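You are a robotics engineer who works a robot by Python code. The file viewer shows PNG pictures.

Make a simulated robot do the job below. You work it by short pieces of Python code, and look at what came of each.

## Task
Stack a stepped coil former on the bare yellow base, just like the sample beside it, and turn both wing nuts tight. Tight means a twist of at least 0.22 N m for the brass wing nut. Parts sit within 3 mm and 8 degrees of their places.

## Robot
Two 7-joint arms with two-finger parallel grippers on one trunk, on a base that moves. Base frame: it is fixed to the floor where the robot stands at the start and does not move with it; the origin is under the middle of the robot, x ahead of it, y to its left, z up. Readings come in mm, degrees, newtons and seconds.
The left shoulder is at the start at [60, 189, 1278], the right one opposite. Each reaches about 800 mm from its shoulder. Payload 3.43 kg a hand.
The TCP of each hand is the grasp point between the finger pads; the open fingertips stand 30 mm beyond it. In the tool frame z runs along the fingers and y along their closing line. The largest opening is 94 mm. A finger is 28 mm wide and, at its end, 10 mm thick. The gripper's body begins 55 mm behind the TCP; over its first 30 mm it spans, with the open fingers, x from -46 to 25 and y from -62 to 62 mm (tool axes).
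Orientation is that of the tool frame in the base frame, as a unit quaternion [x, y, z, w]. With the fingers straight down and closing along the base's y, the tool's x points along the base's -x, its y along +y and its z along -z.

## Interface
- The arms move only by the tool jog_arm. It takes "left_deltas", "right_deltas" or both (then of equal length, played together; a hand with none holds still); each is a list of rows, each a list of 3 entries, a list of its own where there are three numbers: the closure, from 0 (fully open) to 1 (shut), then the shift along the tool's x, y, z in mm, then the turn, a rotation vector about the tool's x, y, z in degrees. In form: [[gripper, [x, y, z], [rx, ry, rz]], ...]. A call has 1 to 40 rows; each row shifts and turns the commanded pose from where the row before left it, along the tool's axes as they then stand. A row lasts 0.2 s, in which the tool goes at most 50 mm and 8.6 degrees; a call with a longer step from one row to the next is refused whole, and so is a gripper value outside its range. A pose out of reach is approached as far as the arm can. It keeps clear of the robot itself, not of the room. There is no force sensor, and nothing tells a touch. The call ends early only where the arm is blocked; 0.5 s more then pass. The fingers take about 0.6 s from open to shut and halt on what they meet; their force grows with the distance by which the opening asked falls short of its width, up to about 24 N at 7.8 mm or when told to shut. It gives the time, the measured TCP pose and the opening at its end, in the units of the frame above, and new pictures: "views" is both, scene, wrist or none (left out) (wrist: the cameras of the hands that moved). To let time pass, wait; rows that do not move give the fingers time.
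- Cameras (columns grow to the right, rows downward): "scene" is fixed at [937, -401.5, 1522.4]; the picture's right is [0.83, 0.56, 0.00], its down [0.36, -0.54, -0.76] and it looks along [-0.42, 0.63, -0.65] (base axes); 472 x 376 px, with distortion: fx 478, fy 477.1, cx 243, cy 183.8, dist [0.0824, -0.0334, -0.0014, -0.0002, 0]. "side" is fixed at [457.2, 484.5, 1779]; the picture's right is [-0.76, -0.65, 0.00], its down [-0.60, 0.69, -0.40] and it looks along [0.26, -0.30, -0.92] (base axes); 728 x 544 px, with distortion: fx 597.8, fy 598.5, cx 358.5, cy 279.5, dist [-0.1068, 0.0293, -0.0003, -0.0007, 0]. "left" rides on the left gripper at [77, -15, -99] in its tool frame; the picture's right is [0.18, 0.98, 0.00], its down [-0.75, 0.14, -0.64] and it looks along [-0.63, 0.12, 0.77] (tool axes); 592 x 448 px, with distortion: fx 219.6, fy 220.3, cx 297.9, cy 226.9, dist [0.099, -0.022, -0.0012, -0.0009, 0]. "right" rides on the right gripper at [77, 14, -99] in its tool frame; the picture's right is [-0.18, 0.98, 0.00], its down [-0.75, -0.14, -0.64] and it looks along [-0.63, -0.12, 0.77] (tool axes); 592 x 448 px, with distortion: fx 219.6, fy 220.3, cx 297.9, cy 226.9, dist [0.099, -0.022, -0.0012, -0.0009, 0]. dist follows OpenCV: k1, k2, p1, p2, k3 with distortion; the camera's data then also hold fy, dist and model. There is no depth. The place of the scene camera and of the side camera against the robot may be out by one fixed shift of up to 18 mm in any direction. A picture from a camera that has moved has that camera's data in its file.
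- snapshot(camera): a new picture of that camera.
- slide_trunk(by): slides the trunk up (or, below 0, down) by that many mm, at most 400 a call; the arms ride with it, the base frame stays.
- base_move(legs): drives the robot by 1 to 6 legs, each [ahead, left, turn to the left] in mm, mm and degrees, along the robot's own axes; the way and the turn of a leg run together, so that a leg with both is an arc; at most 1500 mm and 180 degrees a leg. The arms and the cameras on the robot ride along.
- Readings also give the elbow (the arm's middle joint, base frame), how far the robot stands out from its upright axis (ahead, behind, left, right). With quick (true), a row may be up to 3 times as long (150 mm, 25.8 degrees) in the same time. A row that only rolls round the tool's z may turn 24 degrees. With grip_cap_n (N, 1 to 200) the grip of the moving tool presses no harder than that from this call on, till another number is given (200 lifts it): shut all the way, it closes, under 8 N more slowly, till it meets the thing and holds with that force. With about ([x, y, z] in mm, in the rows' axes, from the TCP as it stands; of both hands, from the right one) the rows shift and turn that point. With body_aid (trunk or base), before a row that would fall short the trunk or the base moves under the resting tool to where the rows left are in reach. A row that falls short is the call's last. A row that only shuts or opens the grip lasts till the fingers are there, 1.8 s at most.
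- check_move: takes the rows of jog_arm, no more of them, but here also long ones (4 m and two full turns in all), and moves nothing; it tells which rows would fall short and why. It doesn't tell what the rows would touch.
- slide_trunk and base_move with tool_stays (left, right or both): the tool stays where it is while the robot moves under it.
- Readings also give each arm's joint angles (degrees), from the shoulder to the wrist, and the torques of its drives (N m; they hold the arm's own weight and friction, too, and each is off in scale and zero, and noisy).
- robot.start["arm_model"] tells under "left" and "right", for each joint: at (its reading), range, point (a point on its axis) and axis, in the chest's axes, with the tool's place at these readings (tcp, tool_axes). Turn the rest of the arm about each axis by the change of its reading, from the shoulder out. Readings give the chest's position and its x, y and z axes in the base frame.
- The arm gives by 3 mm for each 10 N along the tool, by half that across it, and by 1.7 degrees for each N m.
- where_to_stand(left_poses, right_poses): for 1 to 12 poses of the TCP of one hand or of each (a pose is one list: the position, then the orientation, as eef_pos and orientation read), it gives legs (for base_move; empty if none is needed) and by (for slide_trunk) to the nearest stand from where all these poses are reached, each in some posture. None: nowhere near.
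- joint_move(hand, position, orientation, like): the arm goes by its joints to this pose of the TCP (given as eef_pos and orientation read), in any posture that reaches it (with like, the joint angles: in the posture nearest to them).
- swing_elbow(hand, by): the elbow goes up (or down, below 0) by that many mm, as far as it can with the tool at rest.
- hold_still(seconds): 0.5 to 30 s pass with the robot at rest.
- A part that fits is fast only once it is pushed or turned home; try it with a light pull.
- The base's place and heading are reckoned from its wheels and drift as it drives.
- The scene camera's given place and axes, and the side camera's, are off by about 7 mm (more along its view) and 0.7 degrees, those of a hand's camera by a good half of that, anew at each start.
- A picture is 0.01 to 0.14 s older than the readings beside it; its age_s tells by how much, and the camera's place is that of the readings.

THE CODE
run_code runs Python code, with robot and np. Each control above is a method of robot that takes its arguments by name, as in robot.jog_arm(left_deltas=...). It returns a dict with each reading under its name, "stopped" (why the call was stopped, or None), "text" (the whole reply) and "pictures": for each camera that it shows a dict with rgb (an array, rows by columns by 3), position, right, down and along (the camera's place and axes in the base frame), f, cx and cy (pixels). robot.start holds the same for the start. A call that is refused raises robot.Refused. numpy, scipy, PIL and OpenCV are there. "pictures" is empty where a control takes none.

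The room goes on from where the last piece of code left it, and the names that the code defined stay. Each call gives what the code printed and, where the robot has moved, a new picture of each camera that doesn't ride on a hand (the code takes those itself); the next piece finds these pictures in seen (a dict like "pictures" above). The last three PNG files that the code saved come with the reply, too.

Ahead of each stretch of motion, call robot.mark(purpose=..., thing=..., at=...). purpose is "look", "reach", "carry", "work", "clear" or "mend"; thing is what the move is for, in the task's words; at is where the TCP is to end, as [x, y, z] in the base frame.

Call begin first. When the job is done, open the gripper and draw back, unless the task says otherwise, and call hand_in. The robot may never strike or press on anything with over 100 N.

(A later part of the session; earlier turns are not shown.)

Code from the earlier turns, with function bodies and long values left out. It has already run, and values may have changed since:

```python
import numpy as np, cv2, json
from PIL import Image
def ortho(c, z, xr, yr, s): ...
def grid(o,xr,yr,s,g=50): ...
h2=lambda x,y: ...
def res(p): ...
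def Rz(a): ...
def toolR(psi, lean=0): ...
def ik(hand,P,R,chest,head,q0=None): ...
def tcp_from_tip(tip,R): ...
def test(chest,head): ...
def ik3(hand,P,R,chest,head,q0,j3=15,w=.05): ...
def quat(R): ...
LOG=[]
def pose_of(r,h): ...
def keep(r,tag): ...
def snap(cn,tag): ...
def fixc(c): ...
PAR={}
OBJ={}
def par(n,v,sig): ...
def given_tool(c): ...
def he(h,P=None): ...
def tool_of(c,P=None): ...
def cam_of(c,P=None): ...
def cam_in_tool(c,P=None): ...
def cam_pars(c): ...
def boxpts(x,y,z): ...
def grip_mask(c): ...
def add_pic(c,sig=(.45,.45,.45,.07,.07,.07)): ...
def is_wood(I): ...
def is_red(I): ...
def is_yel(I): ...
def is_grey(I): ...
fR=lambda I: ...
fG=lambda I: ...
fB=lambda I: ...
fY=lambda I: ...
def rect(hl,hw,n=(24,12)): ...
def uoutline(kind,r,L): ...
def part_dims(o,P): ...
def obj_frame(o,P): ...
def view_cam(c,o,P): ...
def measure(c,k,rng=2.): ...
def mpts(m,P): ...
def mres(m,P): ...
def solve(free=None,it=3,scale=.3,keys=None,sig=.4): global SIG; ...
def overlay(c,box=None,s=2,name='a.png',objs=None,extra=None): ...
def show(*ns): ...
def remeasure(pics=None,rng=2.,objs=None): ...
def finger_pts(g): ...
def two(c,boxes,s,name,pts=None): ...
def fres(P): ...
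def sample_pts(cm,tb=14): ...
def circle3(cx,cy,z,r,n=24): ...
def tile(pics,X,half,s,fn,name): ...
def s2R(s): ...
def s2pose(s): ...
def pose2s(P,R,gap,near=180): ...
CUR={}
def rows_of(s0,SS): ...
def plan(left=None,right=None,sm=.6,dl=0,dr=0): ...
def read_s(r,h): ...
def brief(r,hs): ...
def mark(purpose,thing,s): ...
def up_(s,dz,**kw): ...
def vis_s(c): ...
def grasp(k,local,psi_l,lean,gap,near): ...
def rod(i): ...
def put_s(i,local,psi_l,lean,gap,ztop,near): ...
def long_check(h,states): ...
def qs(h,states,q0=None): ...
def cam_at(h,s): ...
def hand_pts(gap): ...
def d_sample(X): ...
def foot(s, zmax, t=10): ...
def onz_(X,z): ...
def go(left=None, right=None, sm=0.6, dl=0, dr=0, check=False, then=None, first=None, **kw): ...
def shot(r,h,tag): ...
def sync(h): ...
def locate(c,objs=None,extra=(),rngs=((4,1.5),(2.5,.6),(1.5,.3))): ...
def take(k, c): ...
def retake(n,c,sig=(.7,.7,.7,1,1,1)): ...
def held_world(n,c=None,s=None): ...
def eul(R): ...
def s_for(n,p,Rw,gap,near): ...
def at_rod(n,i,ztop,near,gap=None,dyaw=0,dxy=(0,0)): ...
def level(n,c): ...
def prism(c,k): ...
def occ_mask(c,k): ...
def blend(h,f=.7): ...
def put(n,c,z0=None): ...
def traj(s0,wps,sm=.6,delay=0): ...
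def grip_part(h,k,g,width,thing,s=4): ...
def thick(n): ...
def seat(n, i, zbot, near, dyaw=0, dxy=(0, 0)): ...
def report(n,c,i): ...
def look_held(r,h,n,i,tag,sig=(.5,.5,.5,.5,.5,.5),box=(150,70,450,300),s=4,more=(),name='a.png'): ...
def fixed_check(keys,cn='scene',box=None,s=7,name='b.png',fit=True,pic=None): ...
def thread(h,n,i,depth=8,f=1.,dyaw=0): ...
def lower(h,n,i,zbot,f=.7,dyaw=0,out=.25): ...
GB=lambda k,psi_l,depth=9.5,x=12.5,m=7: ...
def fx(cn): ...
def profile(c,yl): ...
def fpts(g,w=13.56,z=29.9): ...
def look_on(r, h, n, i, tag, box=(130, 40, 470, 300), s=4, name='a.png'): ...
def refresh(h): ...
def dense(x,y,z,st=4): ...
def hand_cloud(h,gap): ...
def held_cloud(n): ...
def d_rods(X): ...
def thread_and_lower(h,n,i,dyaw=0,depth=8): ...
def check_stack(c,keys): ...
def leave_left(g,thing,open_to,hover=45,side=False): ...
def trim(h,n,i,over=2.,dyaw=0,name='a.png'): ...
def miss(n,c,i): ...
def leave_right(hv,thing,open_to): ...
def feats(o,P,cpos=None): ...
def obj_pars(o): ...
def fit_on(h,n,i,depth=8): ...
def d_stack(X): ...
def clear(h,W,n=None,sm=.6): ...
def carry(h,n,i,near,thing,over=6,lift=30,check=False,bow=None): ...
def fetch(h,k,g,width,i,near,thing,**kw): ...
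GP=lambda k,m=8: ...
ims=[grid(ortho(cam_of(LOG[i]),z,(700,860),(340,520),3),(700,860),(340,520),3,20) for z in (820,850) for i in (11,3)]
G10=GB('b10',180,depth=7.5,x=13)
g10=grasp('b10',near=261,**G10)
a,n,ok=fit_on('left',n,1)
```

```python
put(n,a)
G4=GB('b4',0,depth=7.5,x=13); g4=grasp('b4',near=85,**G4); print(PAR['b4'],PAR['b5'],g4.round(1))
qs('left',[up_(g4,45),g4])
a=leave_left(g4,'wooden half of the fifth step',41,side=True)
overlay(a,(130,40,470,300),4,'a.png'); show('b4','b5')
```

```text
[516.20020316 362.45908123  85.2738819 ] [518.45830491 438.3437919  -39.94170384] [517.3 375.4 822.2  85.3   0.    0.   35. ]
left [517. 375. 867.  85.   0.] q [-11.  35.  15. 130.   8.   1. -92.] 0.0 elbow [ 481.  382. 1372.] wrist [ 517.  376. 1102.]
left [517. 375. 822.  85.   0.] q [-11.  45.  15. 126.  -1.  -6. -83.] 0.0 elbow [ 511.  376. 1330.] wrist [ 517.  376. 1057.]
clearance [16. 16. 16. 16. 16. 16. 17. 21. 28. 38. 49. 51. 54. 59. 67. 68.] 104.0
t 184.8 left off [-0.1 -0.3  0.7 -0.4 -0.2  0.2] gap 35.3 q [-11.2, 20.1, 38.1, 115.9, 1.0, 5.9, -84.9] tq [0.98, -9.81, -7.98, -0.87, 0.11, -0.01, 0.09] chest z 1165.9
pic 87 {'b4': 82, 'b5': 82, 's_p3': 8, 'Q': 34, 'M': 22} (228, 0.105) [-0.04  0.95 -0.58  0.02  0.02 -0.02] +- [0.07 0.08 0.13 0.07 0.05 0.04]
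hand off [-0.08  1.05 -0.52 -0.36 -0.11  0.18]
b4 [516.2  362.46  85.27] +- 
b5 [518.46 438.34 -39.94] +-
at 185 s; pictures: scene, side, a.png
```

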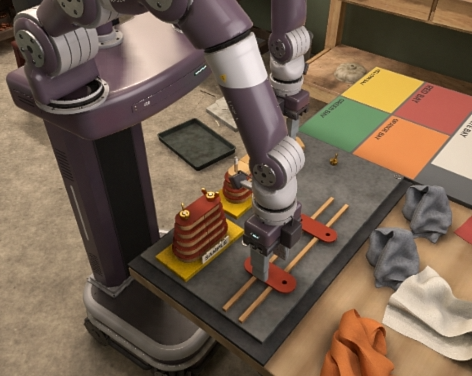

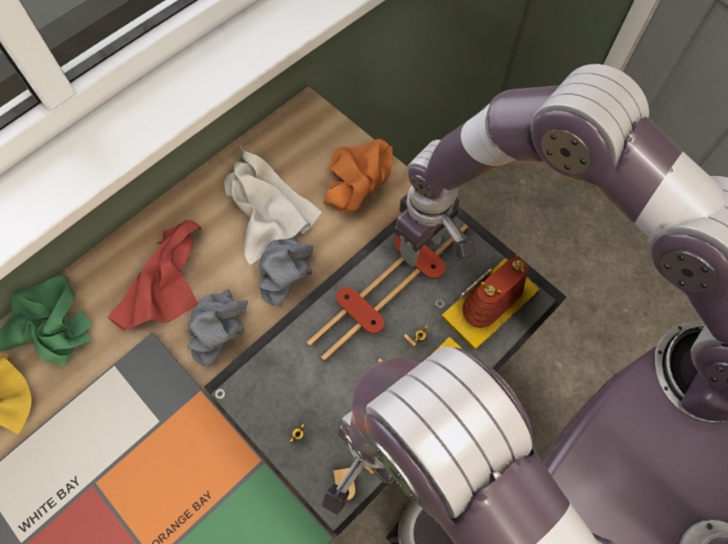

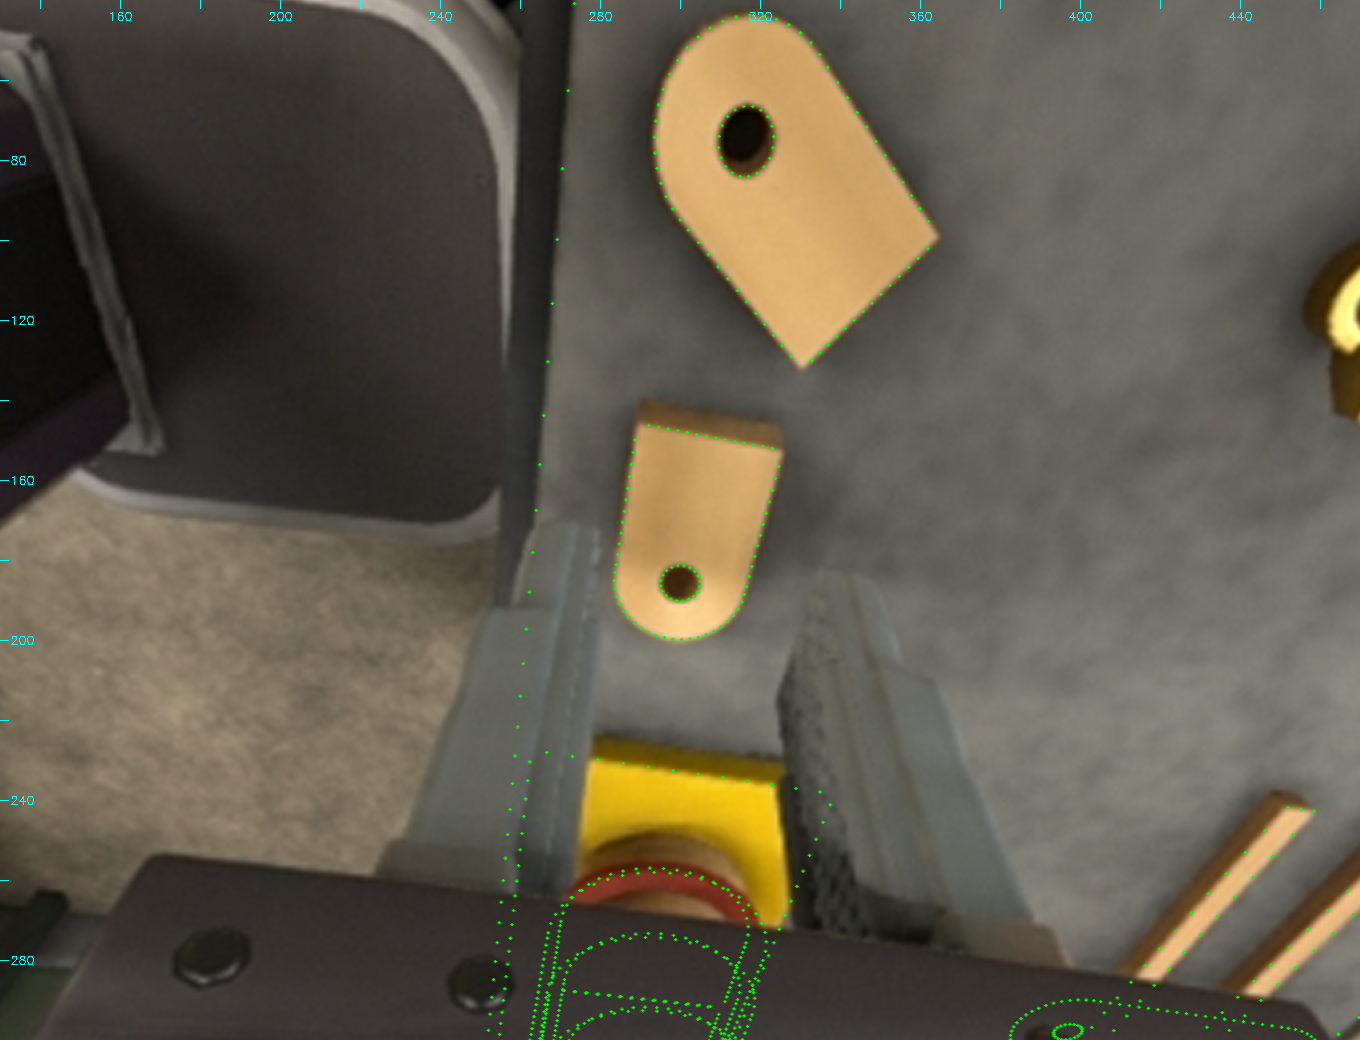

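```python
OBJ['R']['z0']=72
b=refresh('right'); gp=grasp('p2',near=175,**GP('p2')); print(gp.round(1),(vis_s(b)-CUR['right']).round(2))
b,m=fetch('right','p2',gp,42,0,265,'red plate of the fourth step',bow=625)
print('miss',miss(m,b,0))
```

```text
pic 88 {'p2': 126, 'p4': 117, 'Q': 87, 'M': 36} (366, 0.13) [-0.01  0.3  -0.42  0.01 -0.03  0.01] +- [0.08 0.08 0.1  0.04 0.06 0.03]
[681.1  58.1 826.3 175.1   0.    0.   50. ] [-0.39 -0.08 -0.48 -0.2   0.15 -0.27  0.  ]
t 186.9 right off [-1.6 -0.7  0.4  0.5  0.2  0.2] gap 40.9 q [-0.9, 51.8, 14.8, 88.6, -0.3, 24.7, 5.7] tq [-0.28, -15.22, -8.23, -3.04, -0.1, 0.03, -0.01] chest z 1165.9
pic 89 {'p4': 83, 'Q': 77, 'M': 30, 'h_p2_89': 92} (282, 0.153) [ 0.18 -0.6  -0.01  0.03 -0.03 -0.06] +- [0.09 0.15 0.09 0.06 0.06 0.04]
part [681.16  56.88 827.58] [-4.82 -0.09  0.33] was [681.14  58.05  -4.87] [827.64] hand off [-0.79 -1.1   0.35  0.34  0.13  0.06]
via 0.55 clearance rods, sample, stack [15.3 25.1 50.1]
t 190.7 right off [-0.4  1.9 -1.7 -0.4  0.2  0.3] gap 40.9 q [-34.0, 20.6, 19.7, 117.9, -1.5, 21.6, -49.8] tq [0.18, -10.7, -7.18, -2.55, -0.02, -0.01, -0.1] chest z 1163.4
pic 90 {'b5': 11, 'p4': 126, 'Y': 37, 'SY': 13, 's_p3': 9, 's_p1': 13, 'Q': 90, 'M': 39, 's_p5': 19, 's_b6': 10, 'h_p2_90': 82} (449, 0.122) [-0.29 -0.46 -0.38 -0.06  0.03  0.07] +- [0.14 0.12 0.18 0.04 0.05 0.03]
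  hole-rod0 [-0.03  1.03] over tip 4.63 over base 109.06
  hole-rod1 [0.28 1.  ] over tip 4.22 over base 108.66
  ypr [-0.28  0.36 -0.23] in hand [-8.100e-01 -5.000e-02  2.896e+01  2.000e-02  1.000e-01 -0.000e+00] hand off [ 0.07  1.05 -1.66 -0.29  0.26  0.21]
miss 1.0437064854568674
at 191 s; pictures: scene, side, a.png, c.png
```

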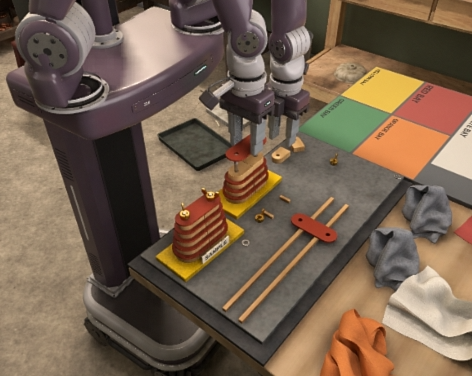

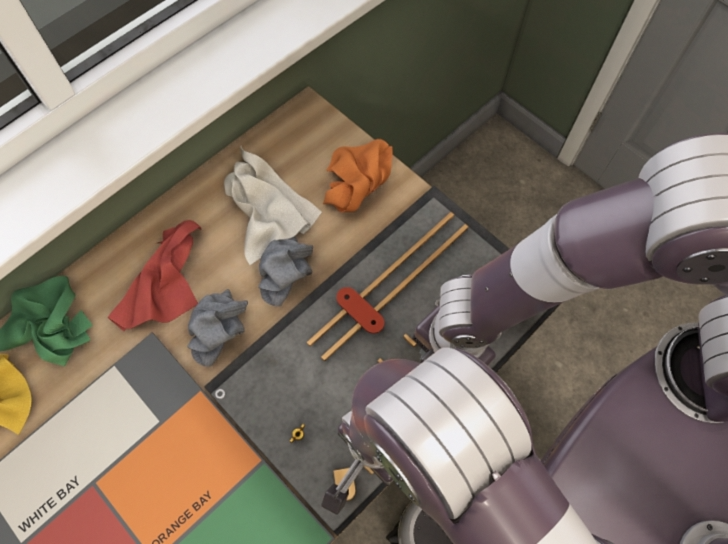

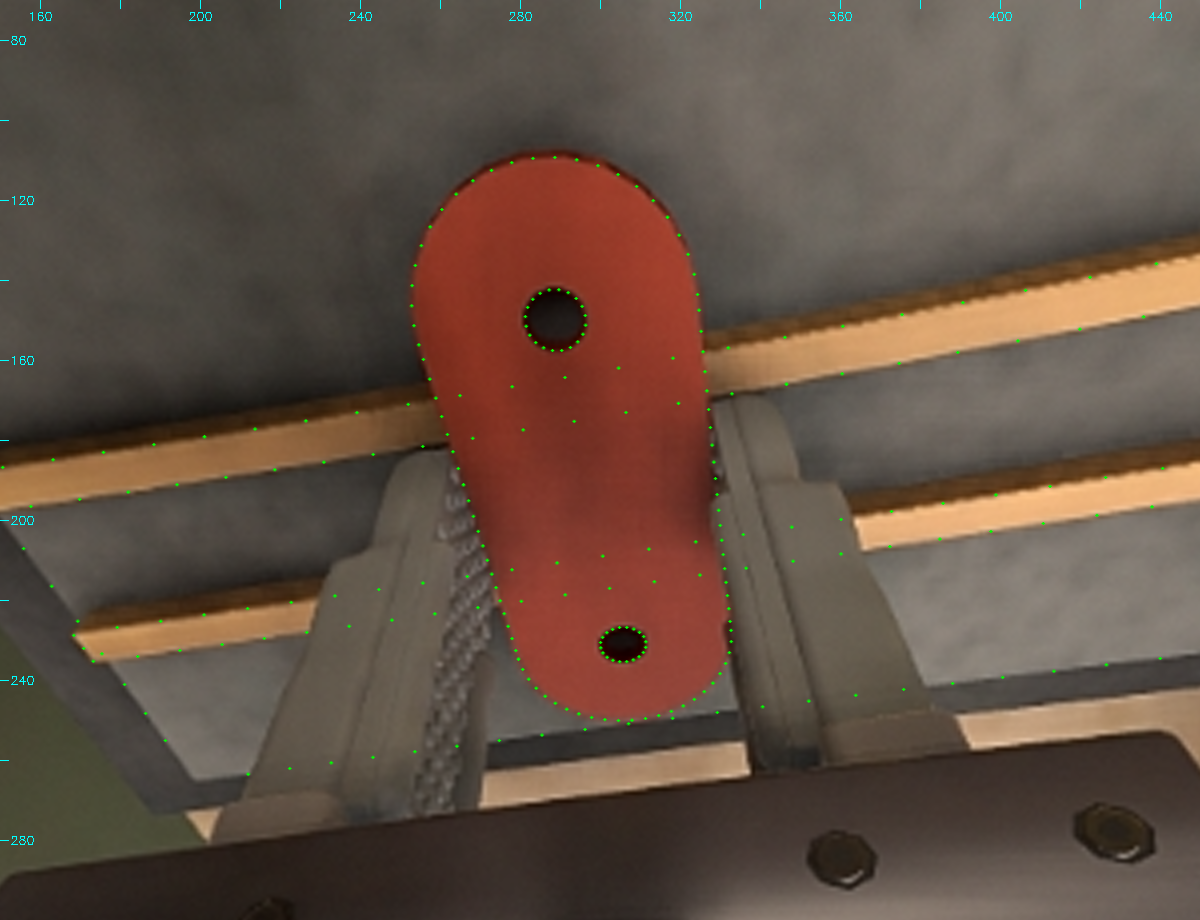

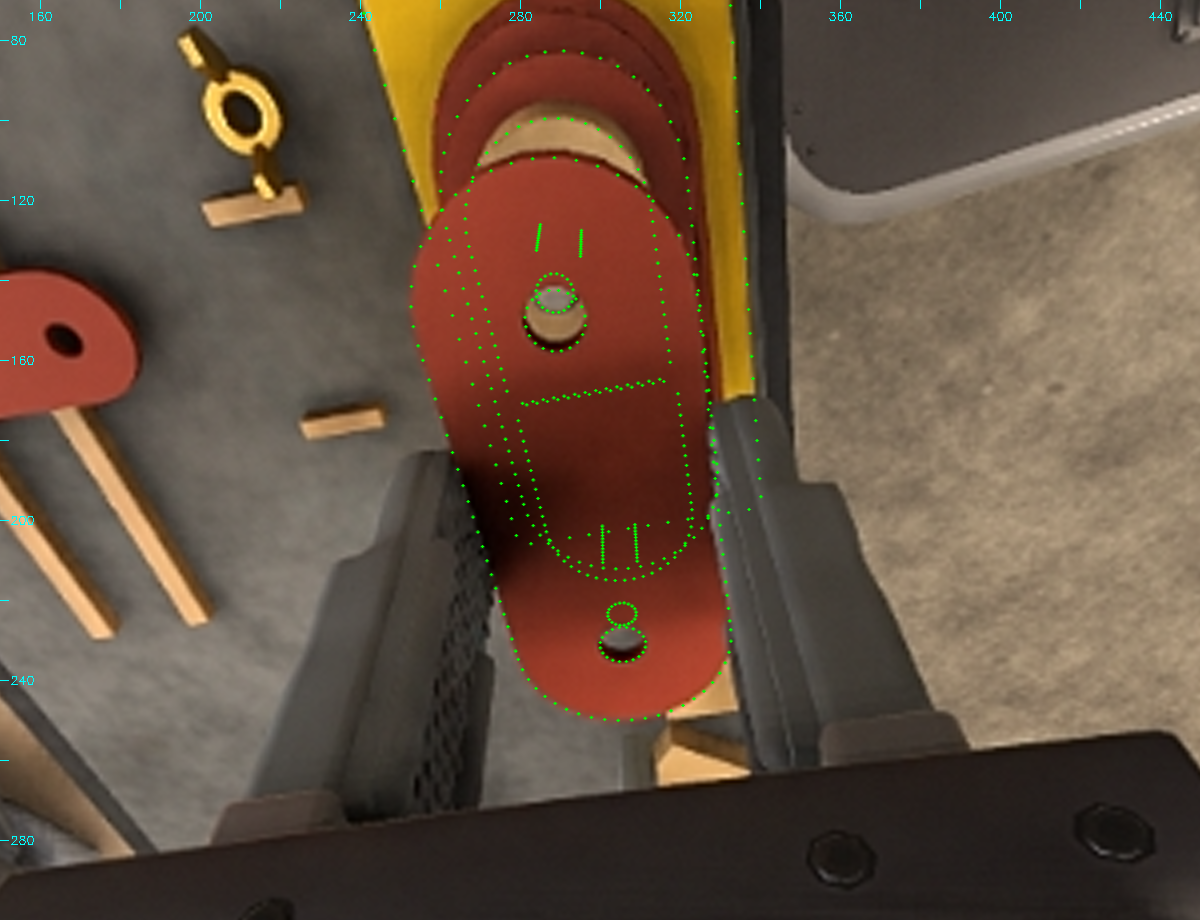

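```python
b,m,ok=fit_on('right',m,0,depth=9); print(ok)
```

```text
t 192.5 right off [ 0.6  0.8  0.6  0.1  0.  -0.2] gap 40.9 q [-33.4, 22.5, 20.7, 117.1, 0.0, 19.6, -52.2] tq [0.54, -11.31, -7.98, -3.04, -0.1, -0.13, -0.16] chest z 1163.4
pic 91 {'b4': 23, 'p4': 124, 'Y': 37, 'SY': 12, 's_p1': 11, 'Q': 86, 'M': 37, 's_p5': 17, 'h_p2_91': 52} (399, 0.114) [-0.01 -0.19 -0.42 -0.01 -0.05  0.04] +- [0.15 0.14 0.16 0.05 0.05 0.03]
  hole-rod0 [0.9  0.46] over tip -8.79 over base 95.64
  hole-rod1 [0.8  0.46] over tip -8.65 over base 95.78
  ypr [ 0.09 -0.13  0.11] in hand [-8.000e-01 -6.000e-02  2.891e+01  5.000e-02 -1.000e-02  5.000e-02] hand off [ 0.85  0.46  0.24  0.15 -0.01 -0.14]
  outline px [0.24 1.02] 52 shift [ 0.01 -0.01 -0.04  0.03 -0.12  0.06]
t 194.1 right off [-0.9 -0.9 -0.2  0.1 -0.1 -0. ] gap 40.9 q [-33.4, 25.8, 22.9, 115.8, -0.1, 15.3, -52.2] tq [0.12, -10.59, -6.85, -2.42, -0.05, -0.03, -0.04] chest z 1163.4
pic 92 {'b4': 36, 'p4': 120, 'Y': 35, 'SY': 12, 's_p3': 11, 's_p1': 13, 'Q': 81, 'M': 29, 's_p5': 13, 'h_p2_92': 51} (401, 0.131) [-0.26 -0.48 -0.07 -0.02 -0.01  0.06] +- [0.12 0.11 0.15 0.05 0.05 0.02]
  hole-rod0 [ 0.07 -0.7 ] over tip -34.45 over base 69.99
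  hole-rod1 [-0.12 -0.68] over tip -34.48 over base 69.96
  ypr [0.17 0.03 0.07] in hand [-7.800e-01 -6.000e-02  2.899e+01  5.000e-02  1.600e-01  2.000e-02] hand off [-0.01 -0.67  0.02  0.14 -0.14 -0.07]
  outline px [0.24 1.23] 51 shift [ 0.02  0.    0.07  0.    0.17 -0.03]
  seat should be 69.6
True
at 194 s; pictures: scene, side, b.png, a.png
```

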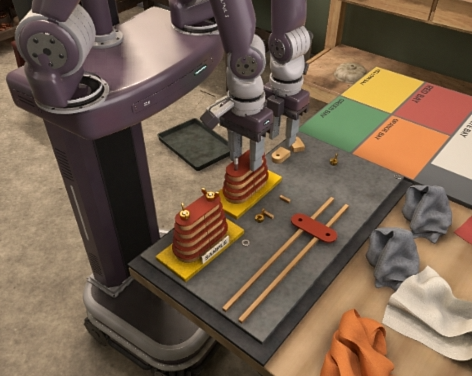

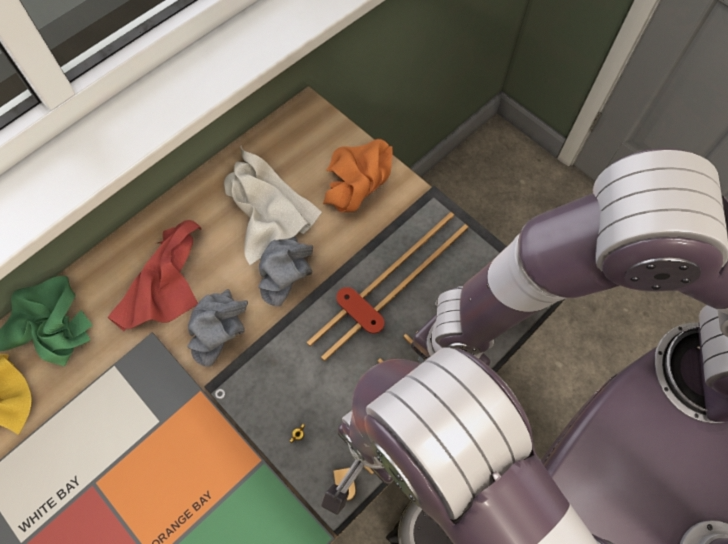

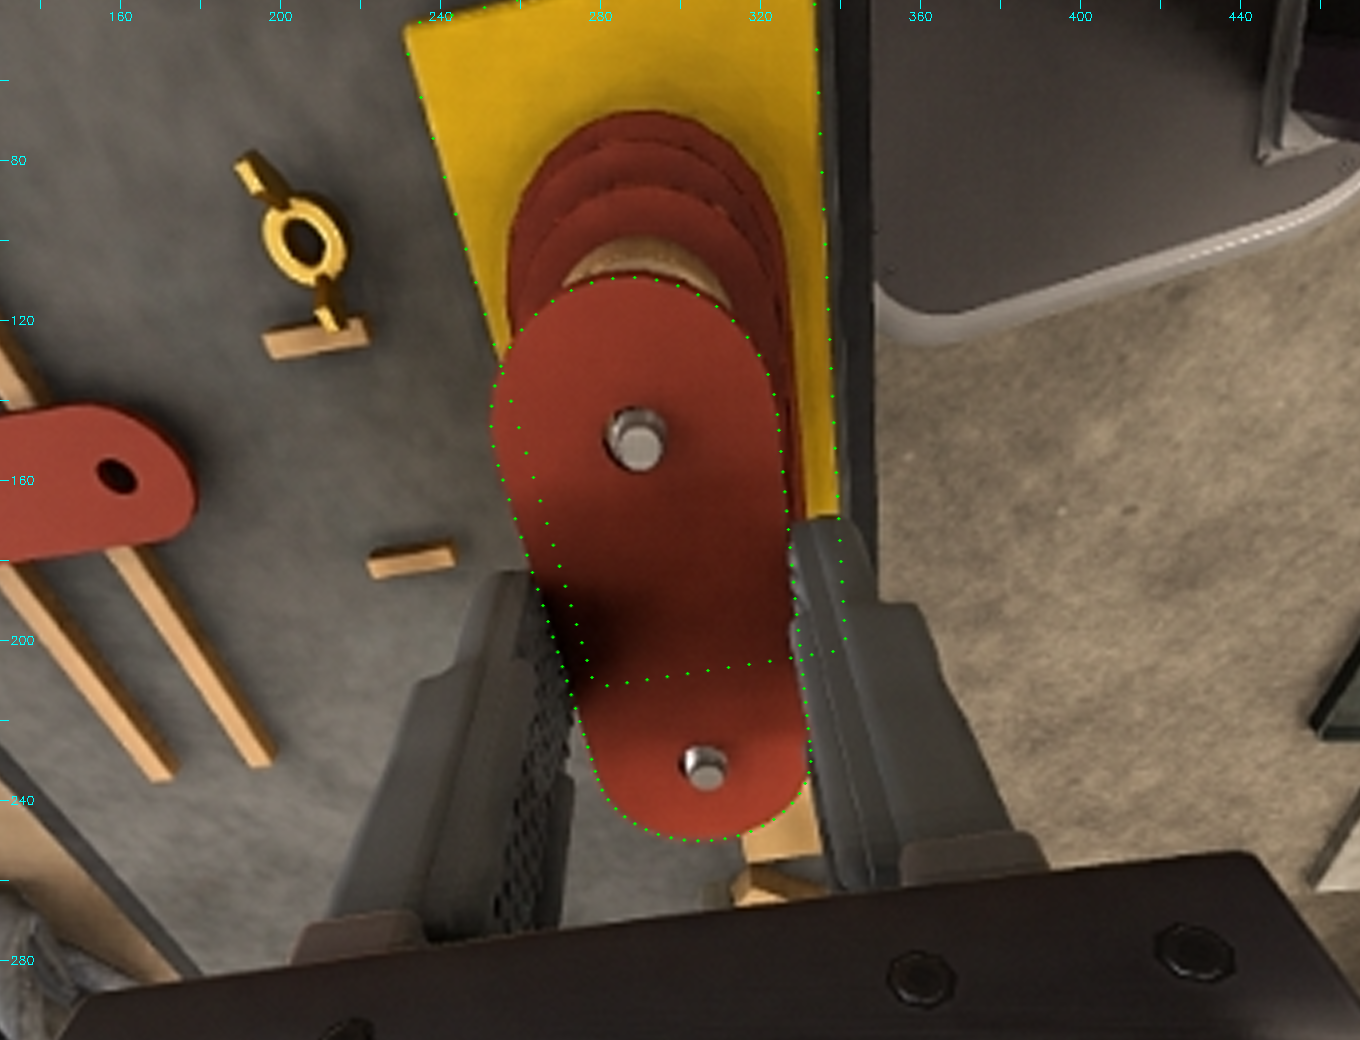

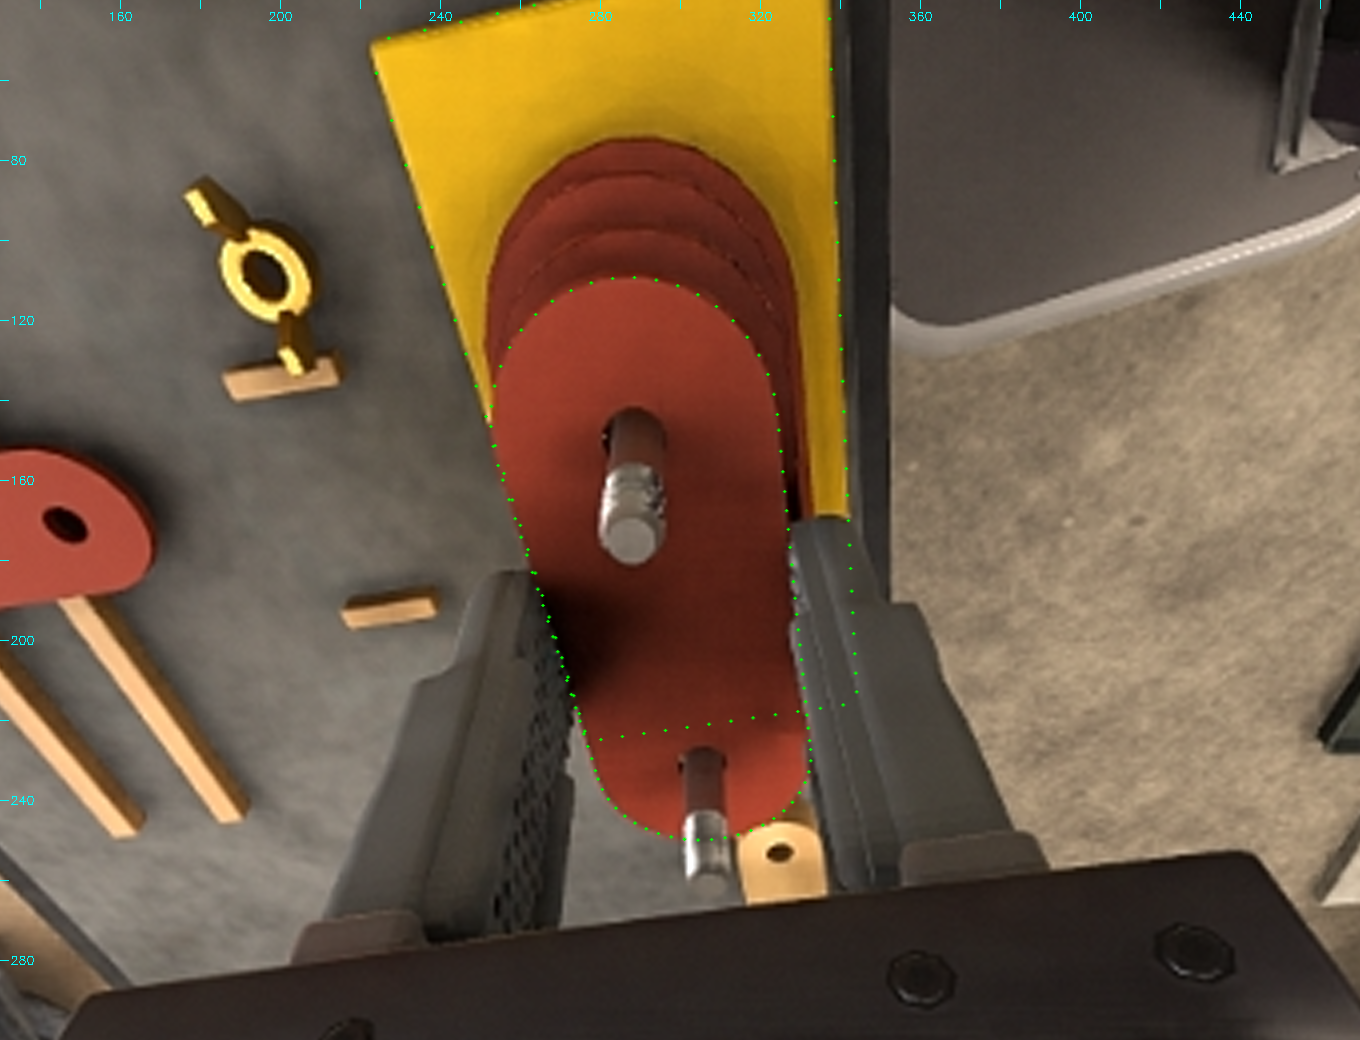

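```python
print(PAR['p4'])
for near in (175,355):
    gp=grasp('p4',near=near,**GP('p4')); qs('right',[up_(gp,25),gp])
X=hand_cloud('right',44); print(X.min(0),X.max(0),len(X))
def hand_world(h,s):
    P,R=s2pose(s); return P+hand_cloud(h,s[6])@R.T
from scipy.spatial import cKDTree
def hh(sl,sr): return cKDTree(hand_world('left',sl)).query(hand_world('right',sr))[0].min()
for near in (175,355):
    gp=grasp('p4',near=near,**GP('p4'))
    print(near,[round(hh(np.array([515.2,208,z,85.2,0,0,35]),up_(gp,25))) for z in (907,945,960)],[round(hh(np.array([518.4,245,z,85.2,0,0,35]),up_(gp,25))) for z in (907,945,960)])
```

```text
[693.19333837 204.49238754  -4.80078617]
right [693. 204. 851. 175.   0.] q [-19.  53.  15.  77.  -0.  35.  24.] 0.0 elbow [ 519.  144. 1287.] wrist [ 693.  205. 1086.]
right [693. 204. 826. 175.   0.] q [-19.  57.  15.  75.  -0.  33.  24.] 0.0 elbow [ 526.  147. 1269.] wrist [ 693.  205. 1061.]
right [693. 204. 851. 175.   0.] q [-19.  53.  15.  77.  -0.  35.  24.] 0.0 elbow [ 519.  144. 1287.] wrist [ 693.  205. 1086.]
right [693. 204. 826. 175.   0.] q [-19.  57.  15.  75.  -0.  33.  24.] 0.0 elbow [ 526.  147. 1269.] wrist [ 693.  205. 1061.]
[ -46.  -64. -120.] [100.  64.  30.] 2680
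175 [14, 32, 44] [14, 32, 44]
355 [14, 32, 44] [14, 32, 44]
at 194 s; pictures: none, as the robot has not moved
```

```python
put(m,b)
b=leave_right(np.array([680,90,885,175,0,0,44.]),'red plate of the fifth step',49)
OBJ['R']['z0']=76
a=refresh('left'); g4=grasp('b4',near=85,**G4)
a,n=fetch('left','b4',g4,28,0,85,'wooden half of the fifth step')
print('miss',miss(n,a,0))
```

```text
clearance [17. 70. 99.] [26. 88. 99.]
t 198.5 right off [-1.2  0.5  0.8 -0.2 -0.4  0. ] gap 44.1 q [-5.3, 42.2, 15.8, 91.6, -0.1, 29.8, 10.5] tq [-0.06, -14.49, -8.74, -3.76, -0.12, 0.02, -0.03] chest z 1163.4
pic 93 {'p4': 126, 'Q': 139, 'M': 41} (306, 0.11) [-0.06 -0.35 -0.46  0.02 -0.02 -0.  ] +- [0.13 0.16 0.13 0.05 0.07 0.03]
hand off [-1.49  0.41  0.5  -0.17 -0.46 -0.11]
pic 94 {'b4': 82, 'b5': 82, 'Q': 34, 'M': 22} (220, 0.096) [ 0.16  0.81 -0.62  0.01  0.02 -0.  ] +- [0.07 0.08 0.13 0.07 0.05 0.04]
t 200.9 left off [ 1.6 -0.1  1.7  0.1 -0.  -0.3] gap 27.0 q [-11.7, 25.8, 43.6, 109.3, 0.8, 0.9, -83.7] tq [1.45, -11.19, -7.72, 0.14, 0.03, 0.05, 0.15] chest z 1161.8
pic 95 {'b5': 82, 'Q': 10, 'M': 13, 'h_b4_95': 45} (150, 0.124) [-0.07 -0.12 -1.03 -0.01  0.   -0.  ] +- [0.07 0.04 0.16 0.07 0.06 0.06]
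part [517.77 361.82 830.64] [85.24  0.91  0.45] was [516.2  362.46  85.27] [829.65] hand off [ 1.39 -1.18  0.46  0.15 -0.03 -0.23]
via 0.45 clearance rods, sample, stack [14.4 90.1 23.7]
t 203.7 left off [-1.9 -1.1 -0.1  0.   0.  -0.1] gap 27.0 q [-40.4, 17.0, 28.4, 106.3, -0.4, 27.9, -53.9] tq [1.69, -10.48, -9.02, -2.23, 0.01, 0.06, 0.17] chest z 1161.8
pic 96 {'p4': 122, 'Y': 33, 'R': 19, 'Q': 120, 'M': 38, 's_p5': 15, 's_p2': 37, 'h_b4_96': 24} (408, 0.122) [ 0.33  0.33  0.73 -0.06 -0.04 -0.02] +- [0.1  0.11 0.22 0.04 0.05 0.03]
  hole-rod0 [-0.64 -0.35] over tip 5.53 over base 109.96
  ypr [-0.02  0.54 -0.06] in hand [-1.220e+01  2.100e-01  2.167e+01 -2.000e-02 -5.000e-01  6.000e-02] hand off [-0.73 -0.47 -0.78  0.04 -0.04 -0.03]
miss 0.7300077276055636
at 204 s; pictures: scene, side, a.png, c.png
```

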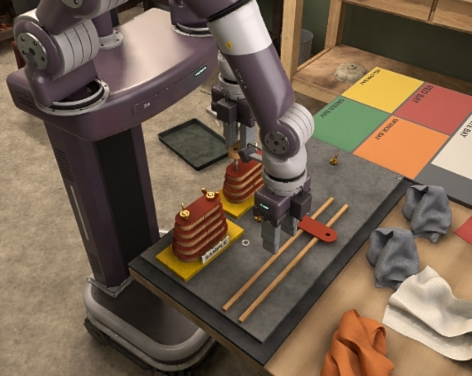

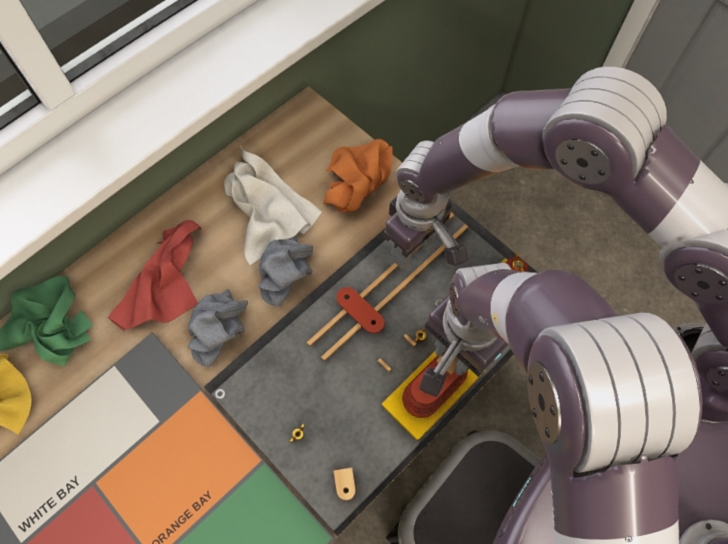

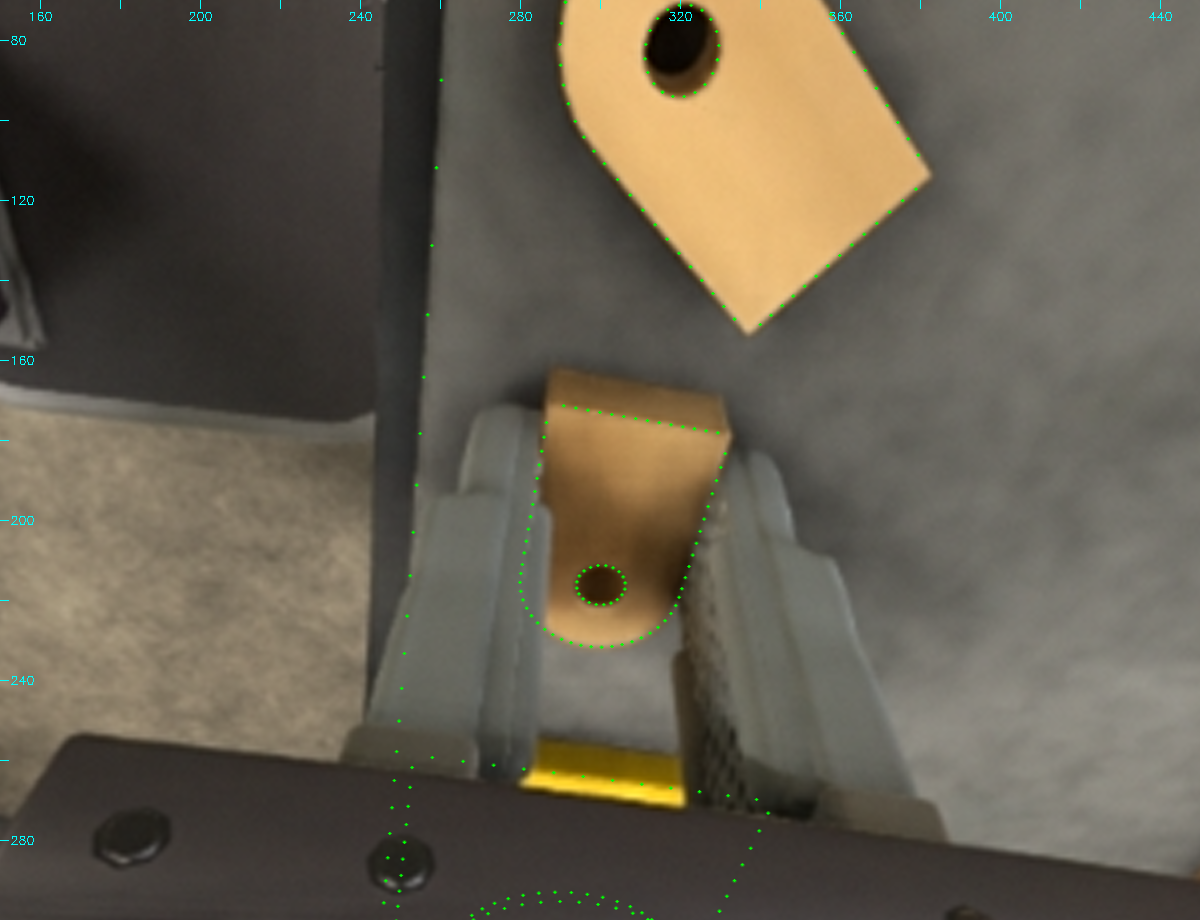

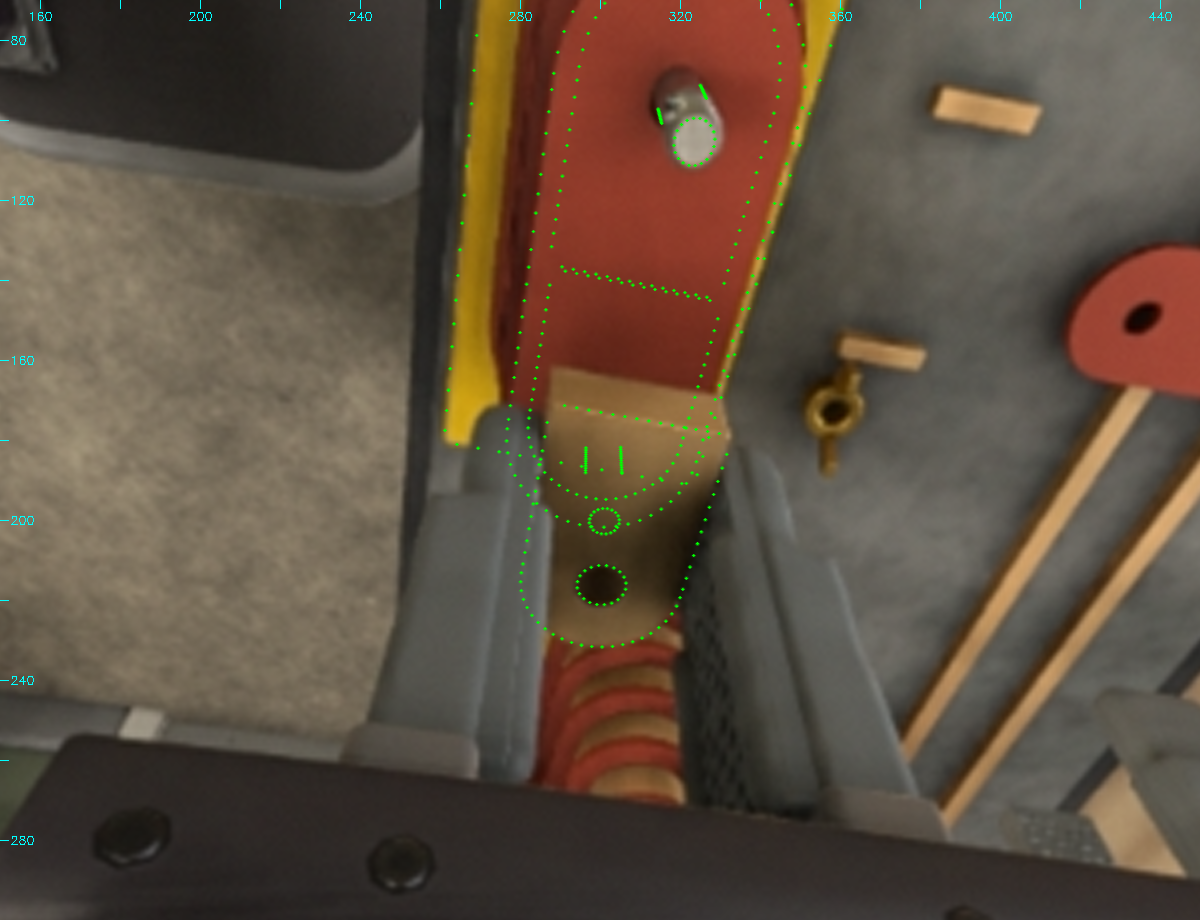

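```python
a,n,ok=fit_on('left',n,0); print(ok)
```

```text
t 205.3 left off [ 0.6 -0.3  1.6 -0.1  0.2 -0.1] gap 27.0 q [-40.7, 18.8, 29.3, 105.5, -1.8, 26.4, -52.3] tq [1.82, -11.34, -8.6, -1.58, 0.05, -0.05, 0.14] chest z 1161.8
pic 97 {'p4': 124, 'Y': 33, 'R': 19, 'Q': 115, 'M': 36, 's_p5': 16, 's_p2': 46, 'h_b4_97': 20} (409, 0.116) [-0.9   0.96 -0.27 -0.05 -0.01 -0.02] +- [0.09 0.1  0.2  0.04 0.04 0.03]
  hole-rod0 [-0.45  0.58] over tip -7.36 over base 97.08
  ypr [ 0.02 -0.01 -0.07] in hand [-12.08   0.23  21.69  -0.03  -0.68   0.04] hand off [-0.49  0.5   0.7   0.01  0.19 -0.07]
  outline px [0.18 0.32] 20 shift [ 0.11  0.02  0.02 -0.   -0.18 -0.02]
t 206.8 left off [-1.  -0.5 -0.7 -0.  -0.  -0.1] gap 27.0 q [-40.7, 21.8, 30.9, 104.2, -2.0, 23.2, -52.1] tq [1.36, -11.63, -8.97, -1.41, 0.03, 0.11, 0.15] chest z 1161.4
pic 98 {'p4': 120, 'Y': 28, 'R': 18, 'Q': 104, 'M': 32, 's_p5': 17, 's_p2': 43, 'h_b4_98': 12} (374, 0.12) [-0.01  0.73  0.04 -0.04  0.01 -0.04] +- [0.07 0.08 0.18 0.04 0.04 0.03]
  hole-rod0 [-0.23  0.2 ] over tip -30.46 over base 73.97
  ypr [-0.03 -0.03 -0.03] in hand [-12.13   0.23  21.67  -0.03  -0.65   0.04] hand off [-0.2   0.49 -0.07 -0.03  0.   -0.03]
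  outline px [0.11 0.24] 12 shift [-0.05 -0.   -0.02 -0.    0.03  0.  ]
  seat should be 73.6
True
at 207 s; pictures: scene, side, b.png, a.png
```

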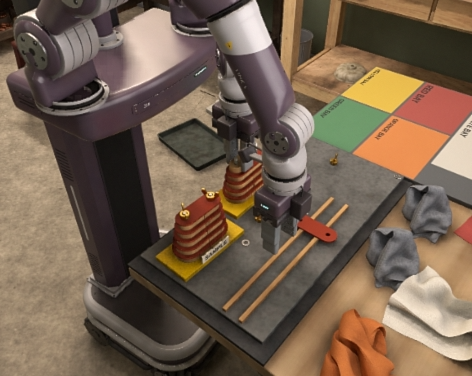

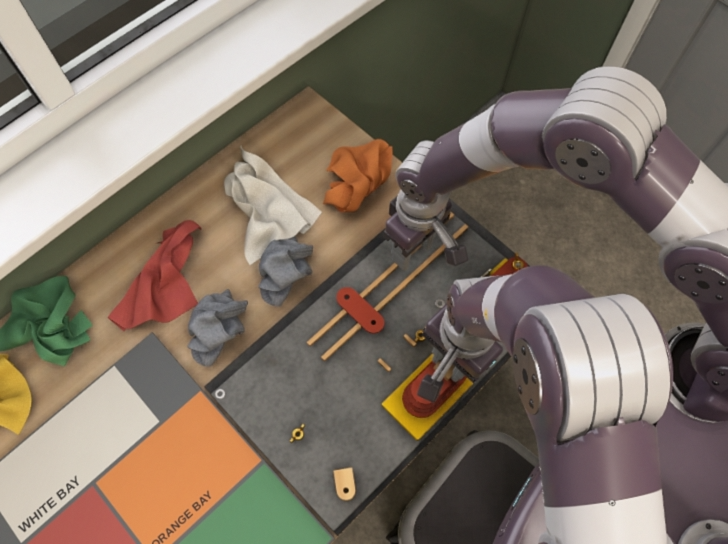

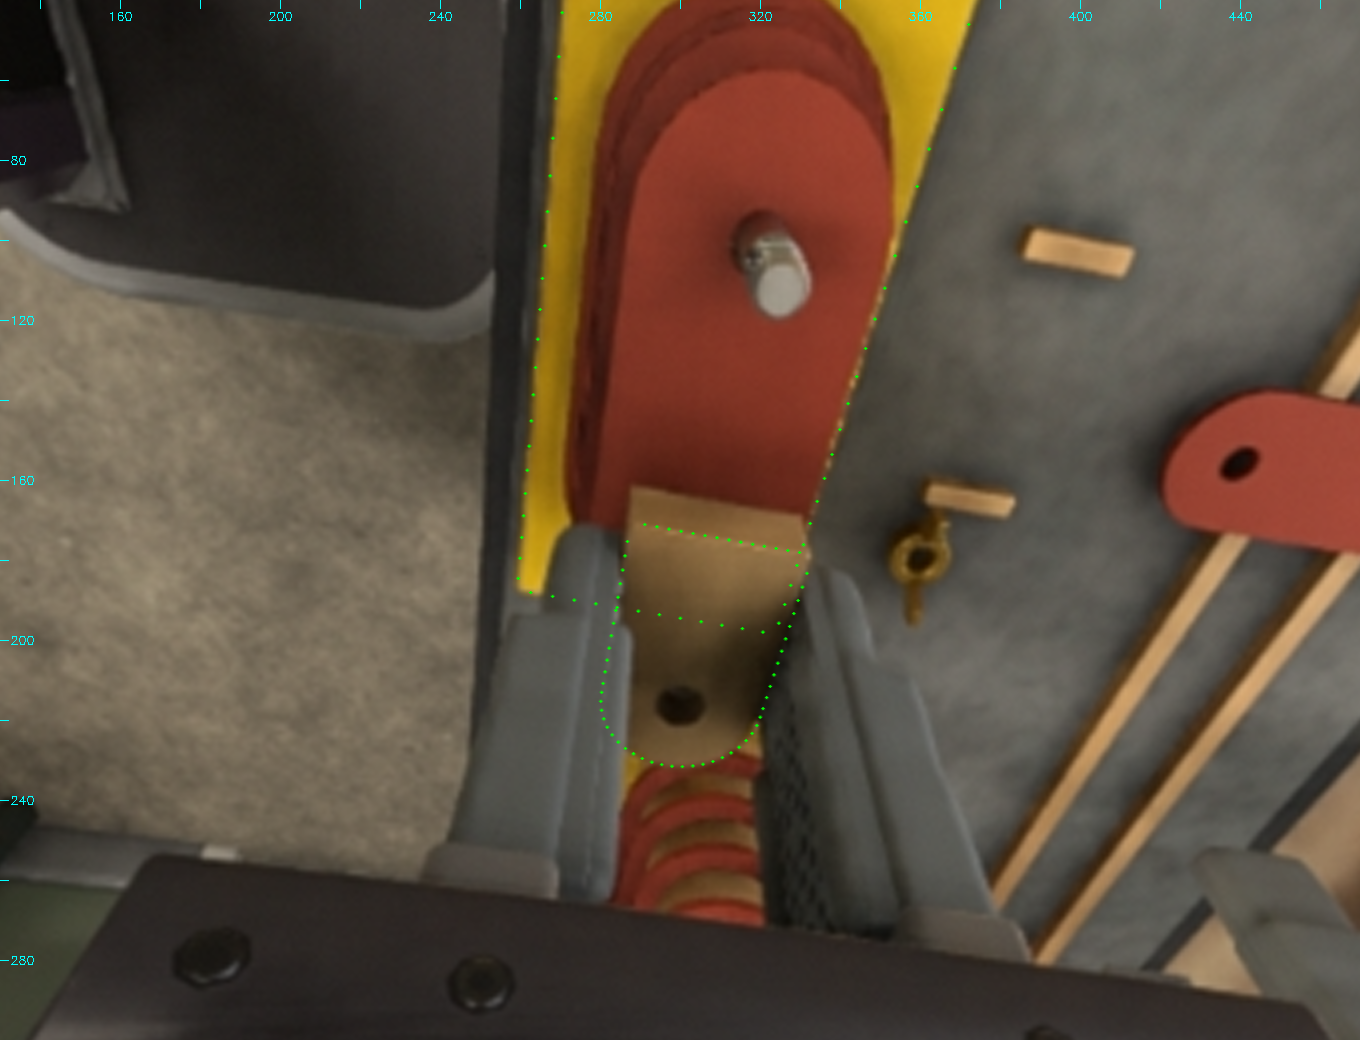

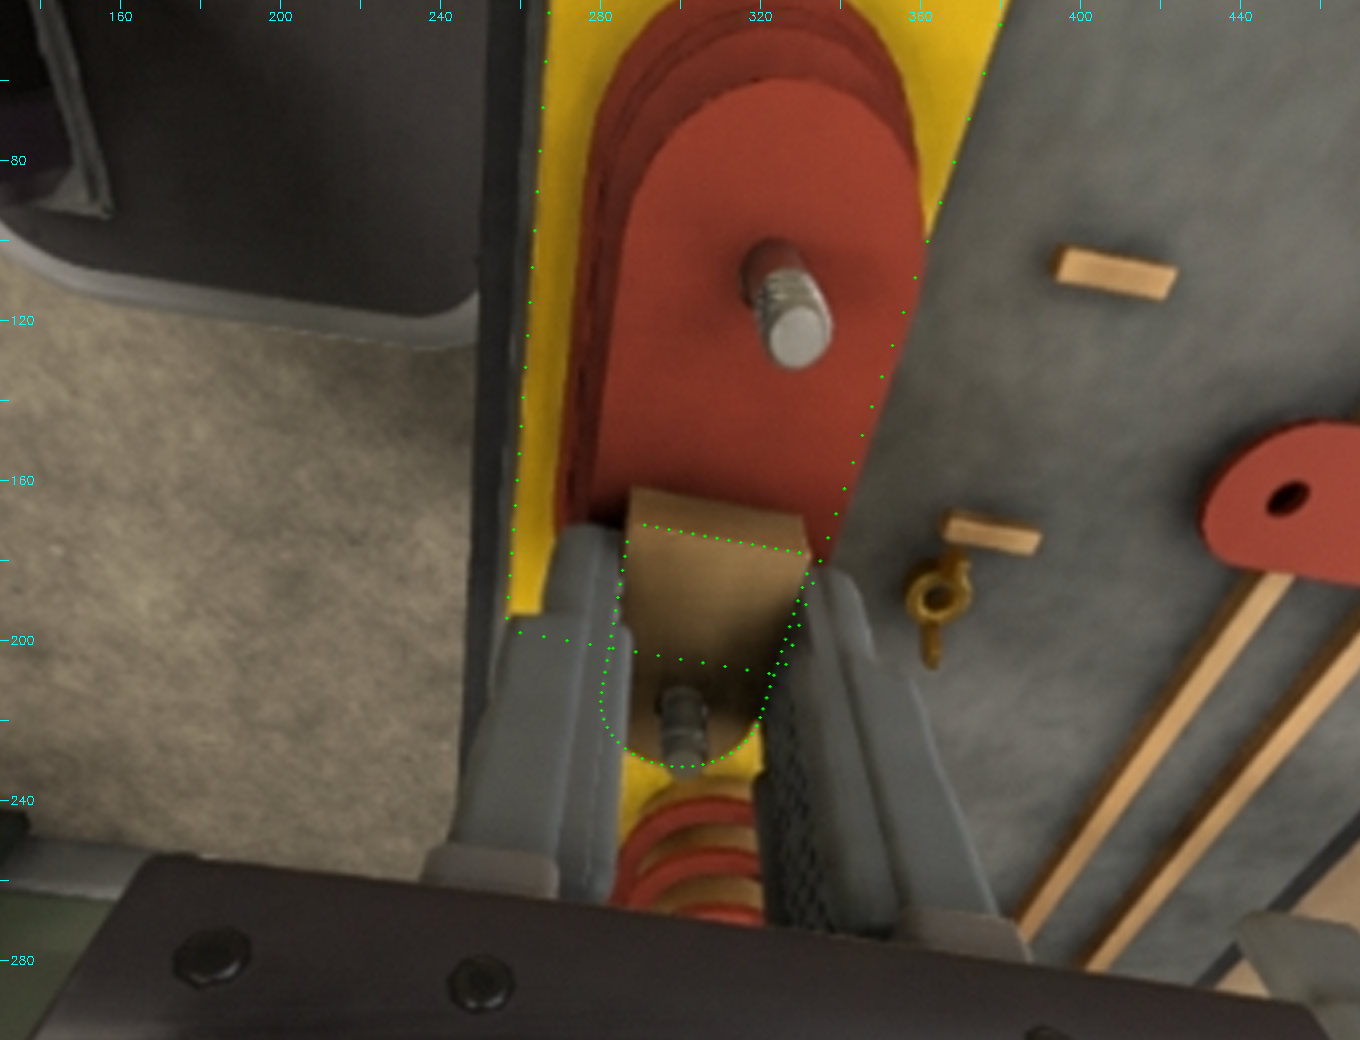

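```python
put(n,a)
G5=GB('b5',180,depth=7.5,x=13); g5=grasp('b5',near=140,**G5); print(g5.round(1))
qs('left',[up_(g5,45),g5])
a=leave_left(g5,'second wooden half of the fifth step',35.5,hover=35)
overlay(a,(130,40,470,300),4,'a.png')
```

```text
[528.4 430.  822.2 140.1   0.    0.   35. ]
left [528. 430. 867. 140.   0.] q [  1.  34.  15. 128.   1.   3. -42.] 0.0 elbow [ 481.  429. 1371.] wrist [ 528.  430. 1102.]
left [528. 430. 822. 140.   0.] q [  1.  44.  15. 125.  -1.  -4. -40.] 0.0 elbow [ 512.  430. 1329.] wrist [ 528.  430. 1057.]
clearance [14. 14. 14. 14. 18. 22. 22. 20. 21. 19. 23. 32. 43. 51. 60. 68. 76. 72.
 70. 71. 75. 80. 87. 88.] 80.0
t 210.4 left off [ 1.6  0.8  0.3 -0.3 -0.1 -0. ] gap 35.2 q [0.3, 20.1, 40.8, 112.3, 1.0, 6.6, -41.4] tq [0.78, -10.58, -7.7, -0.08, 0.06, 0.03, 0.06] chest z 1162.2
pic 99 {'b5': 81, 'Y': 35, 's_p3': 15, 'M': 60, 's_p2': 14, 's_b4': 19} (224, 0.176) [-1.14 -0.73  0.33 -0.12  0.09  0.02] +- [0.1  0.06 0.19 0.05 0.07 0.03]
hand off [ 0.33  0.88  1.09 -0.13 -0.15  0.22]
at 210 s; pictures: scene, side, a.png
```

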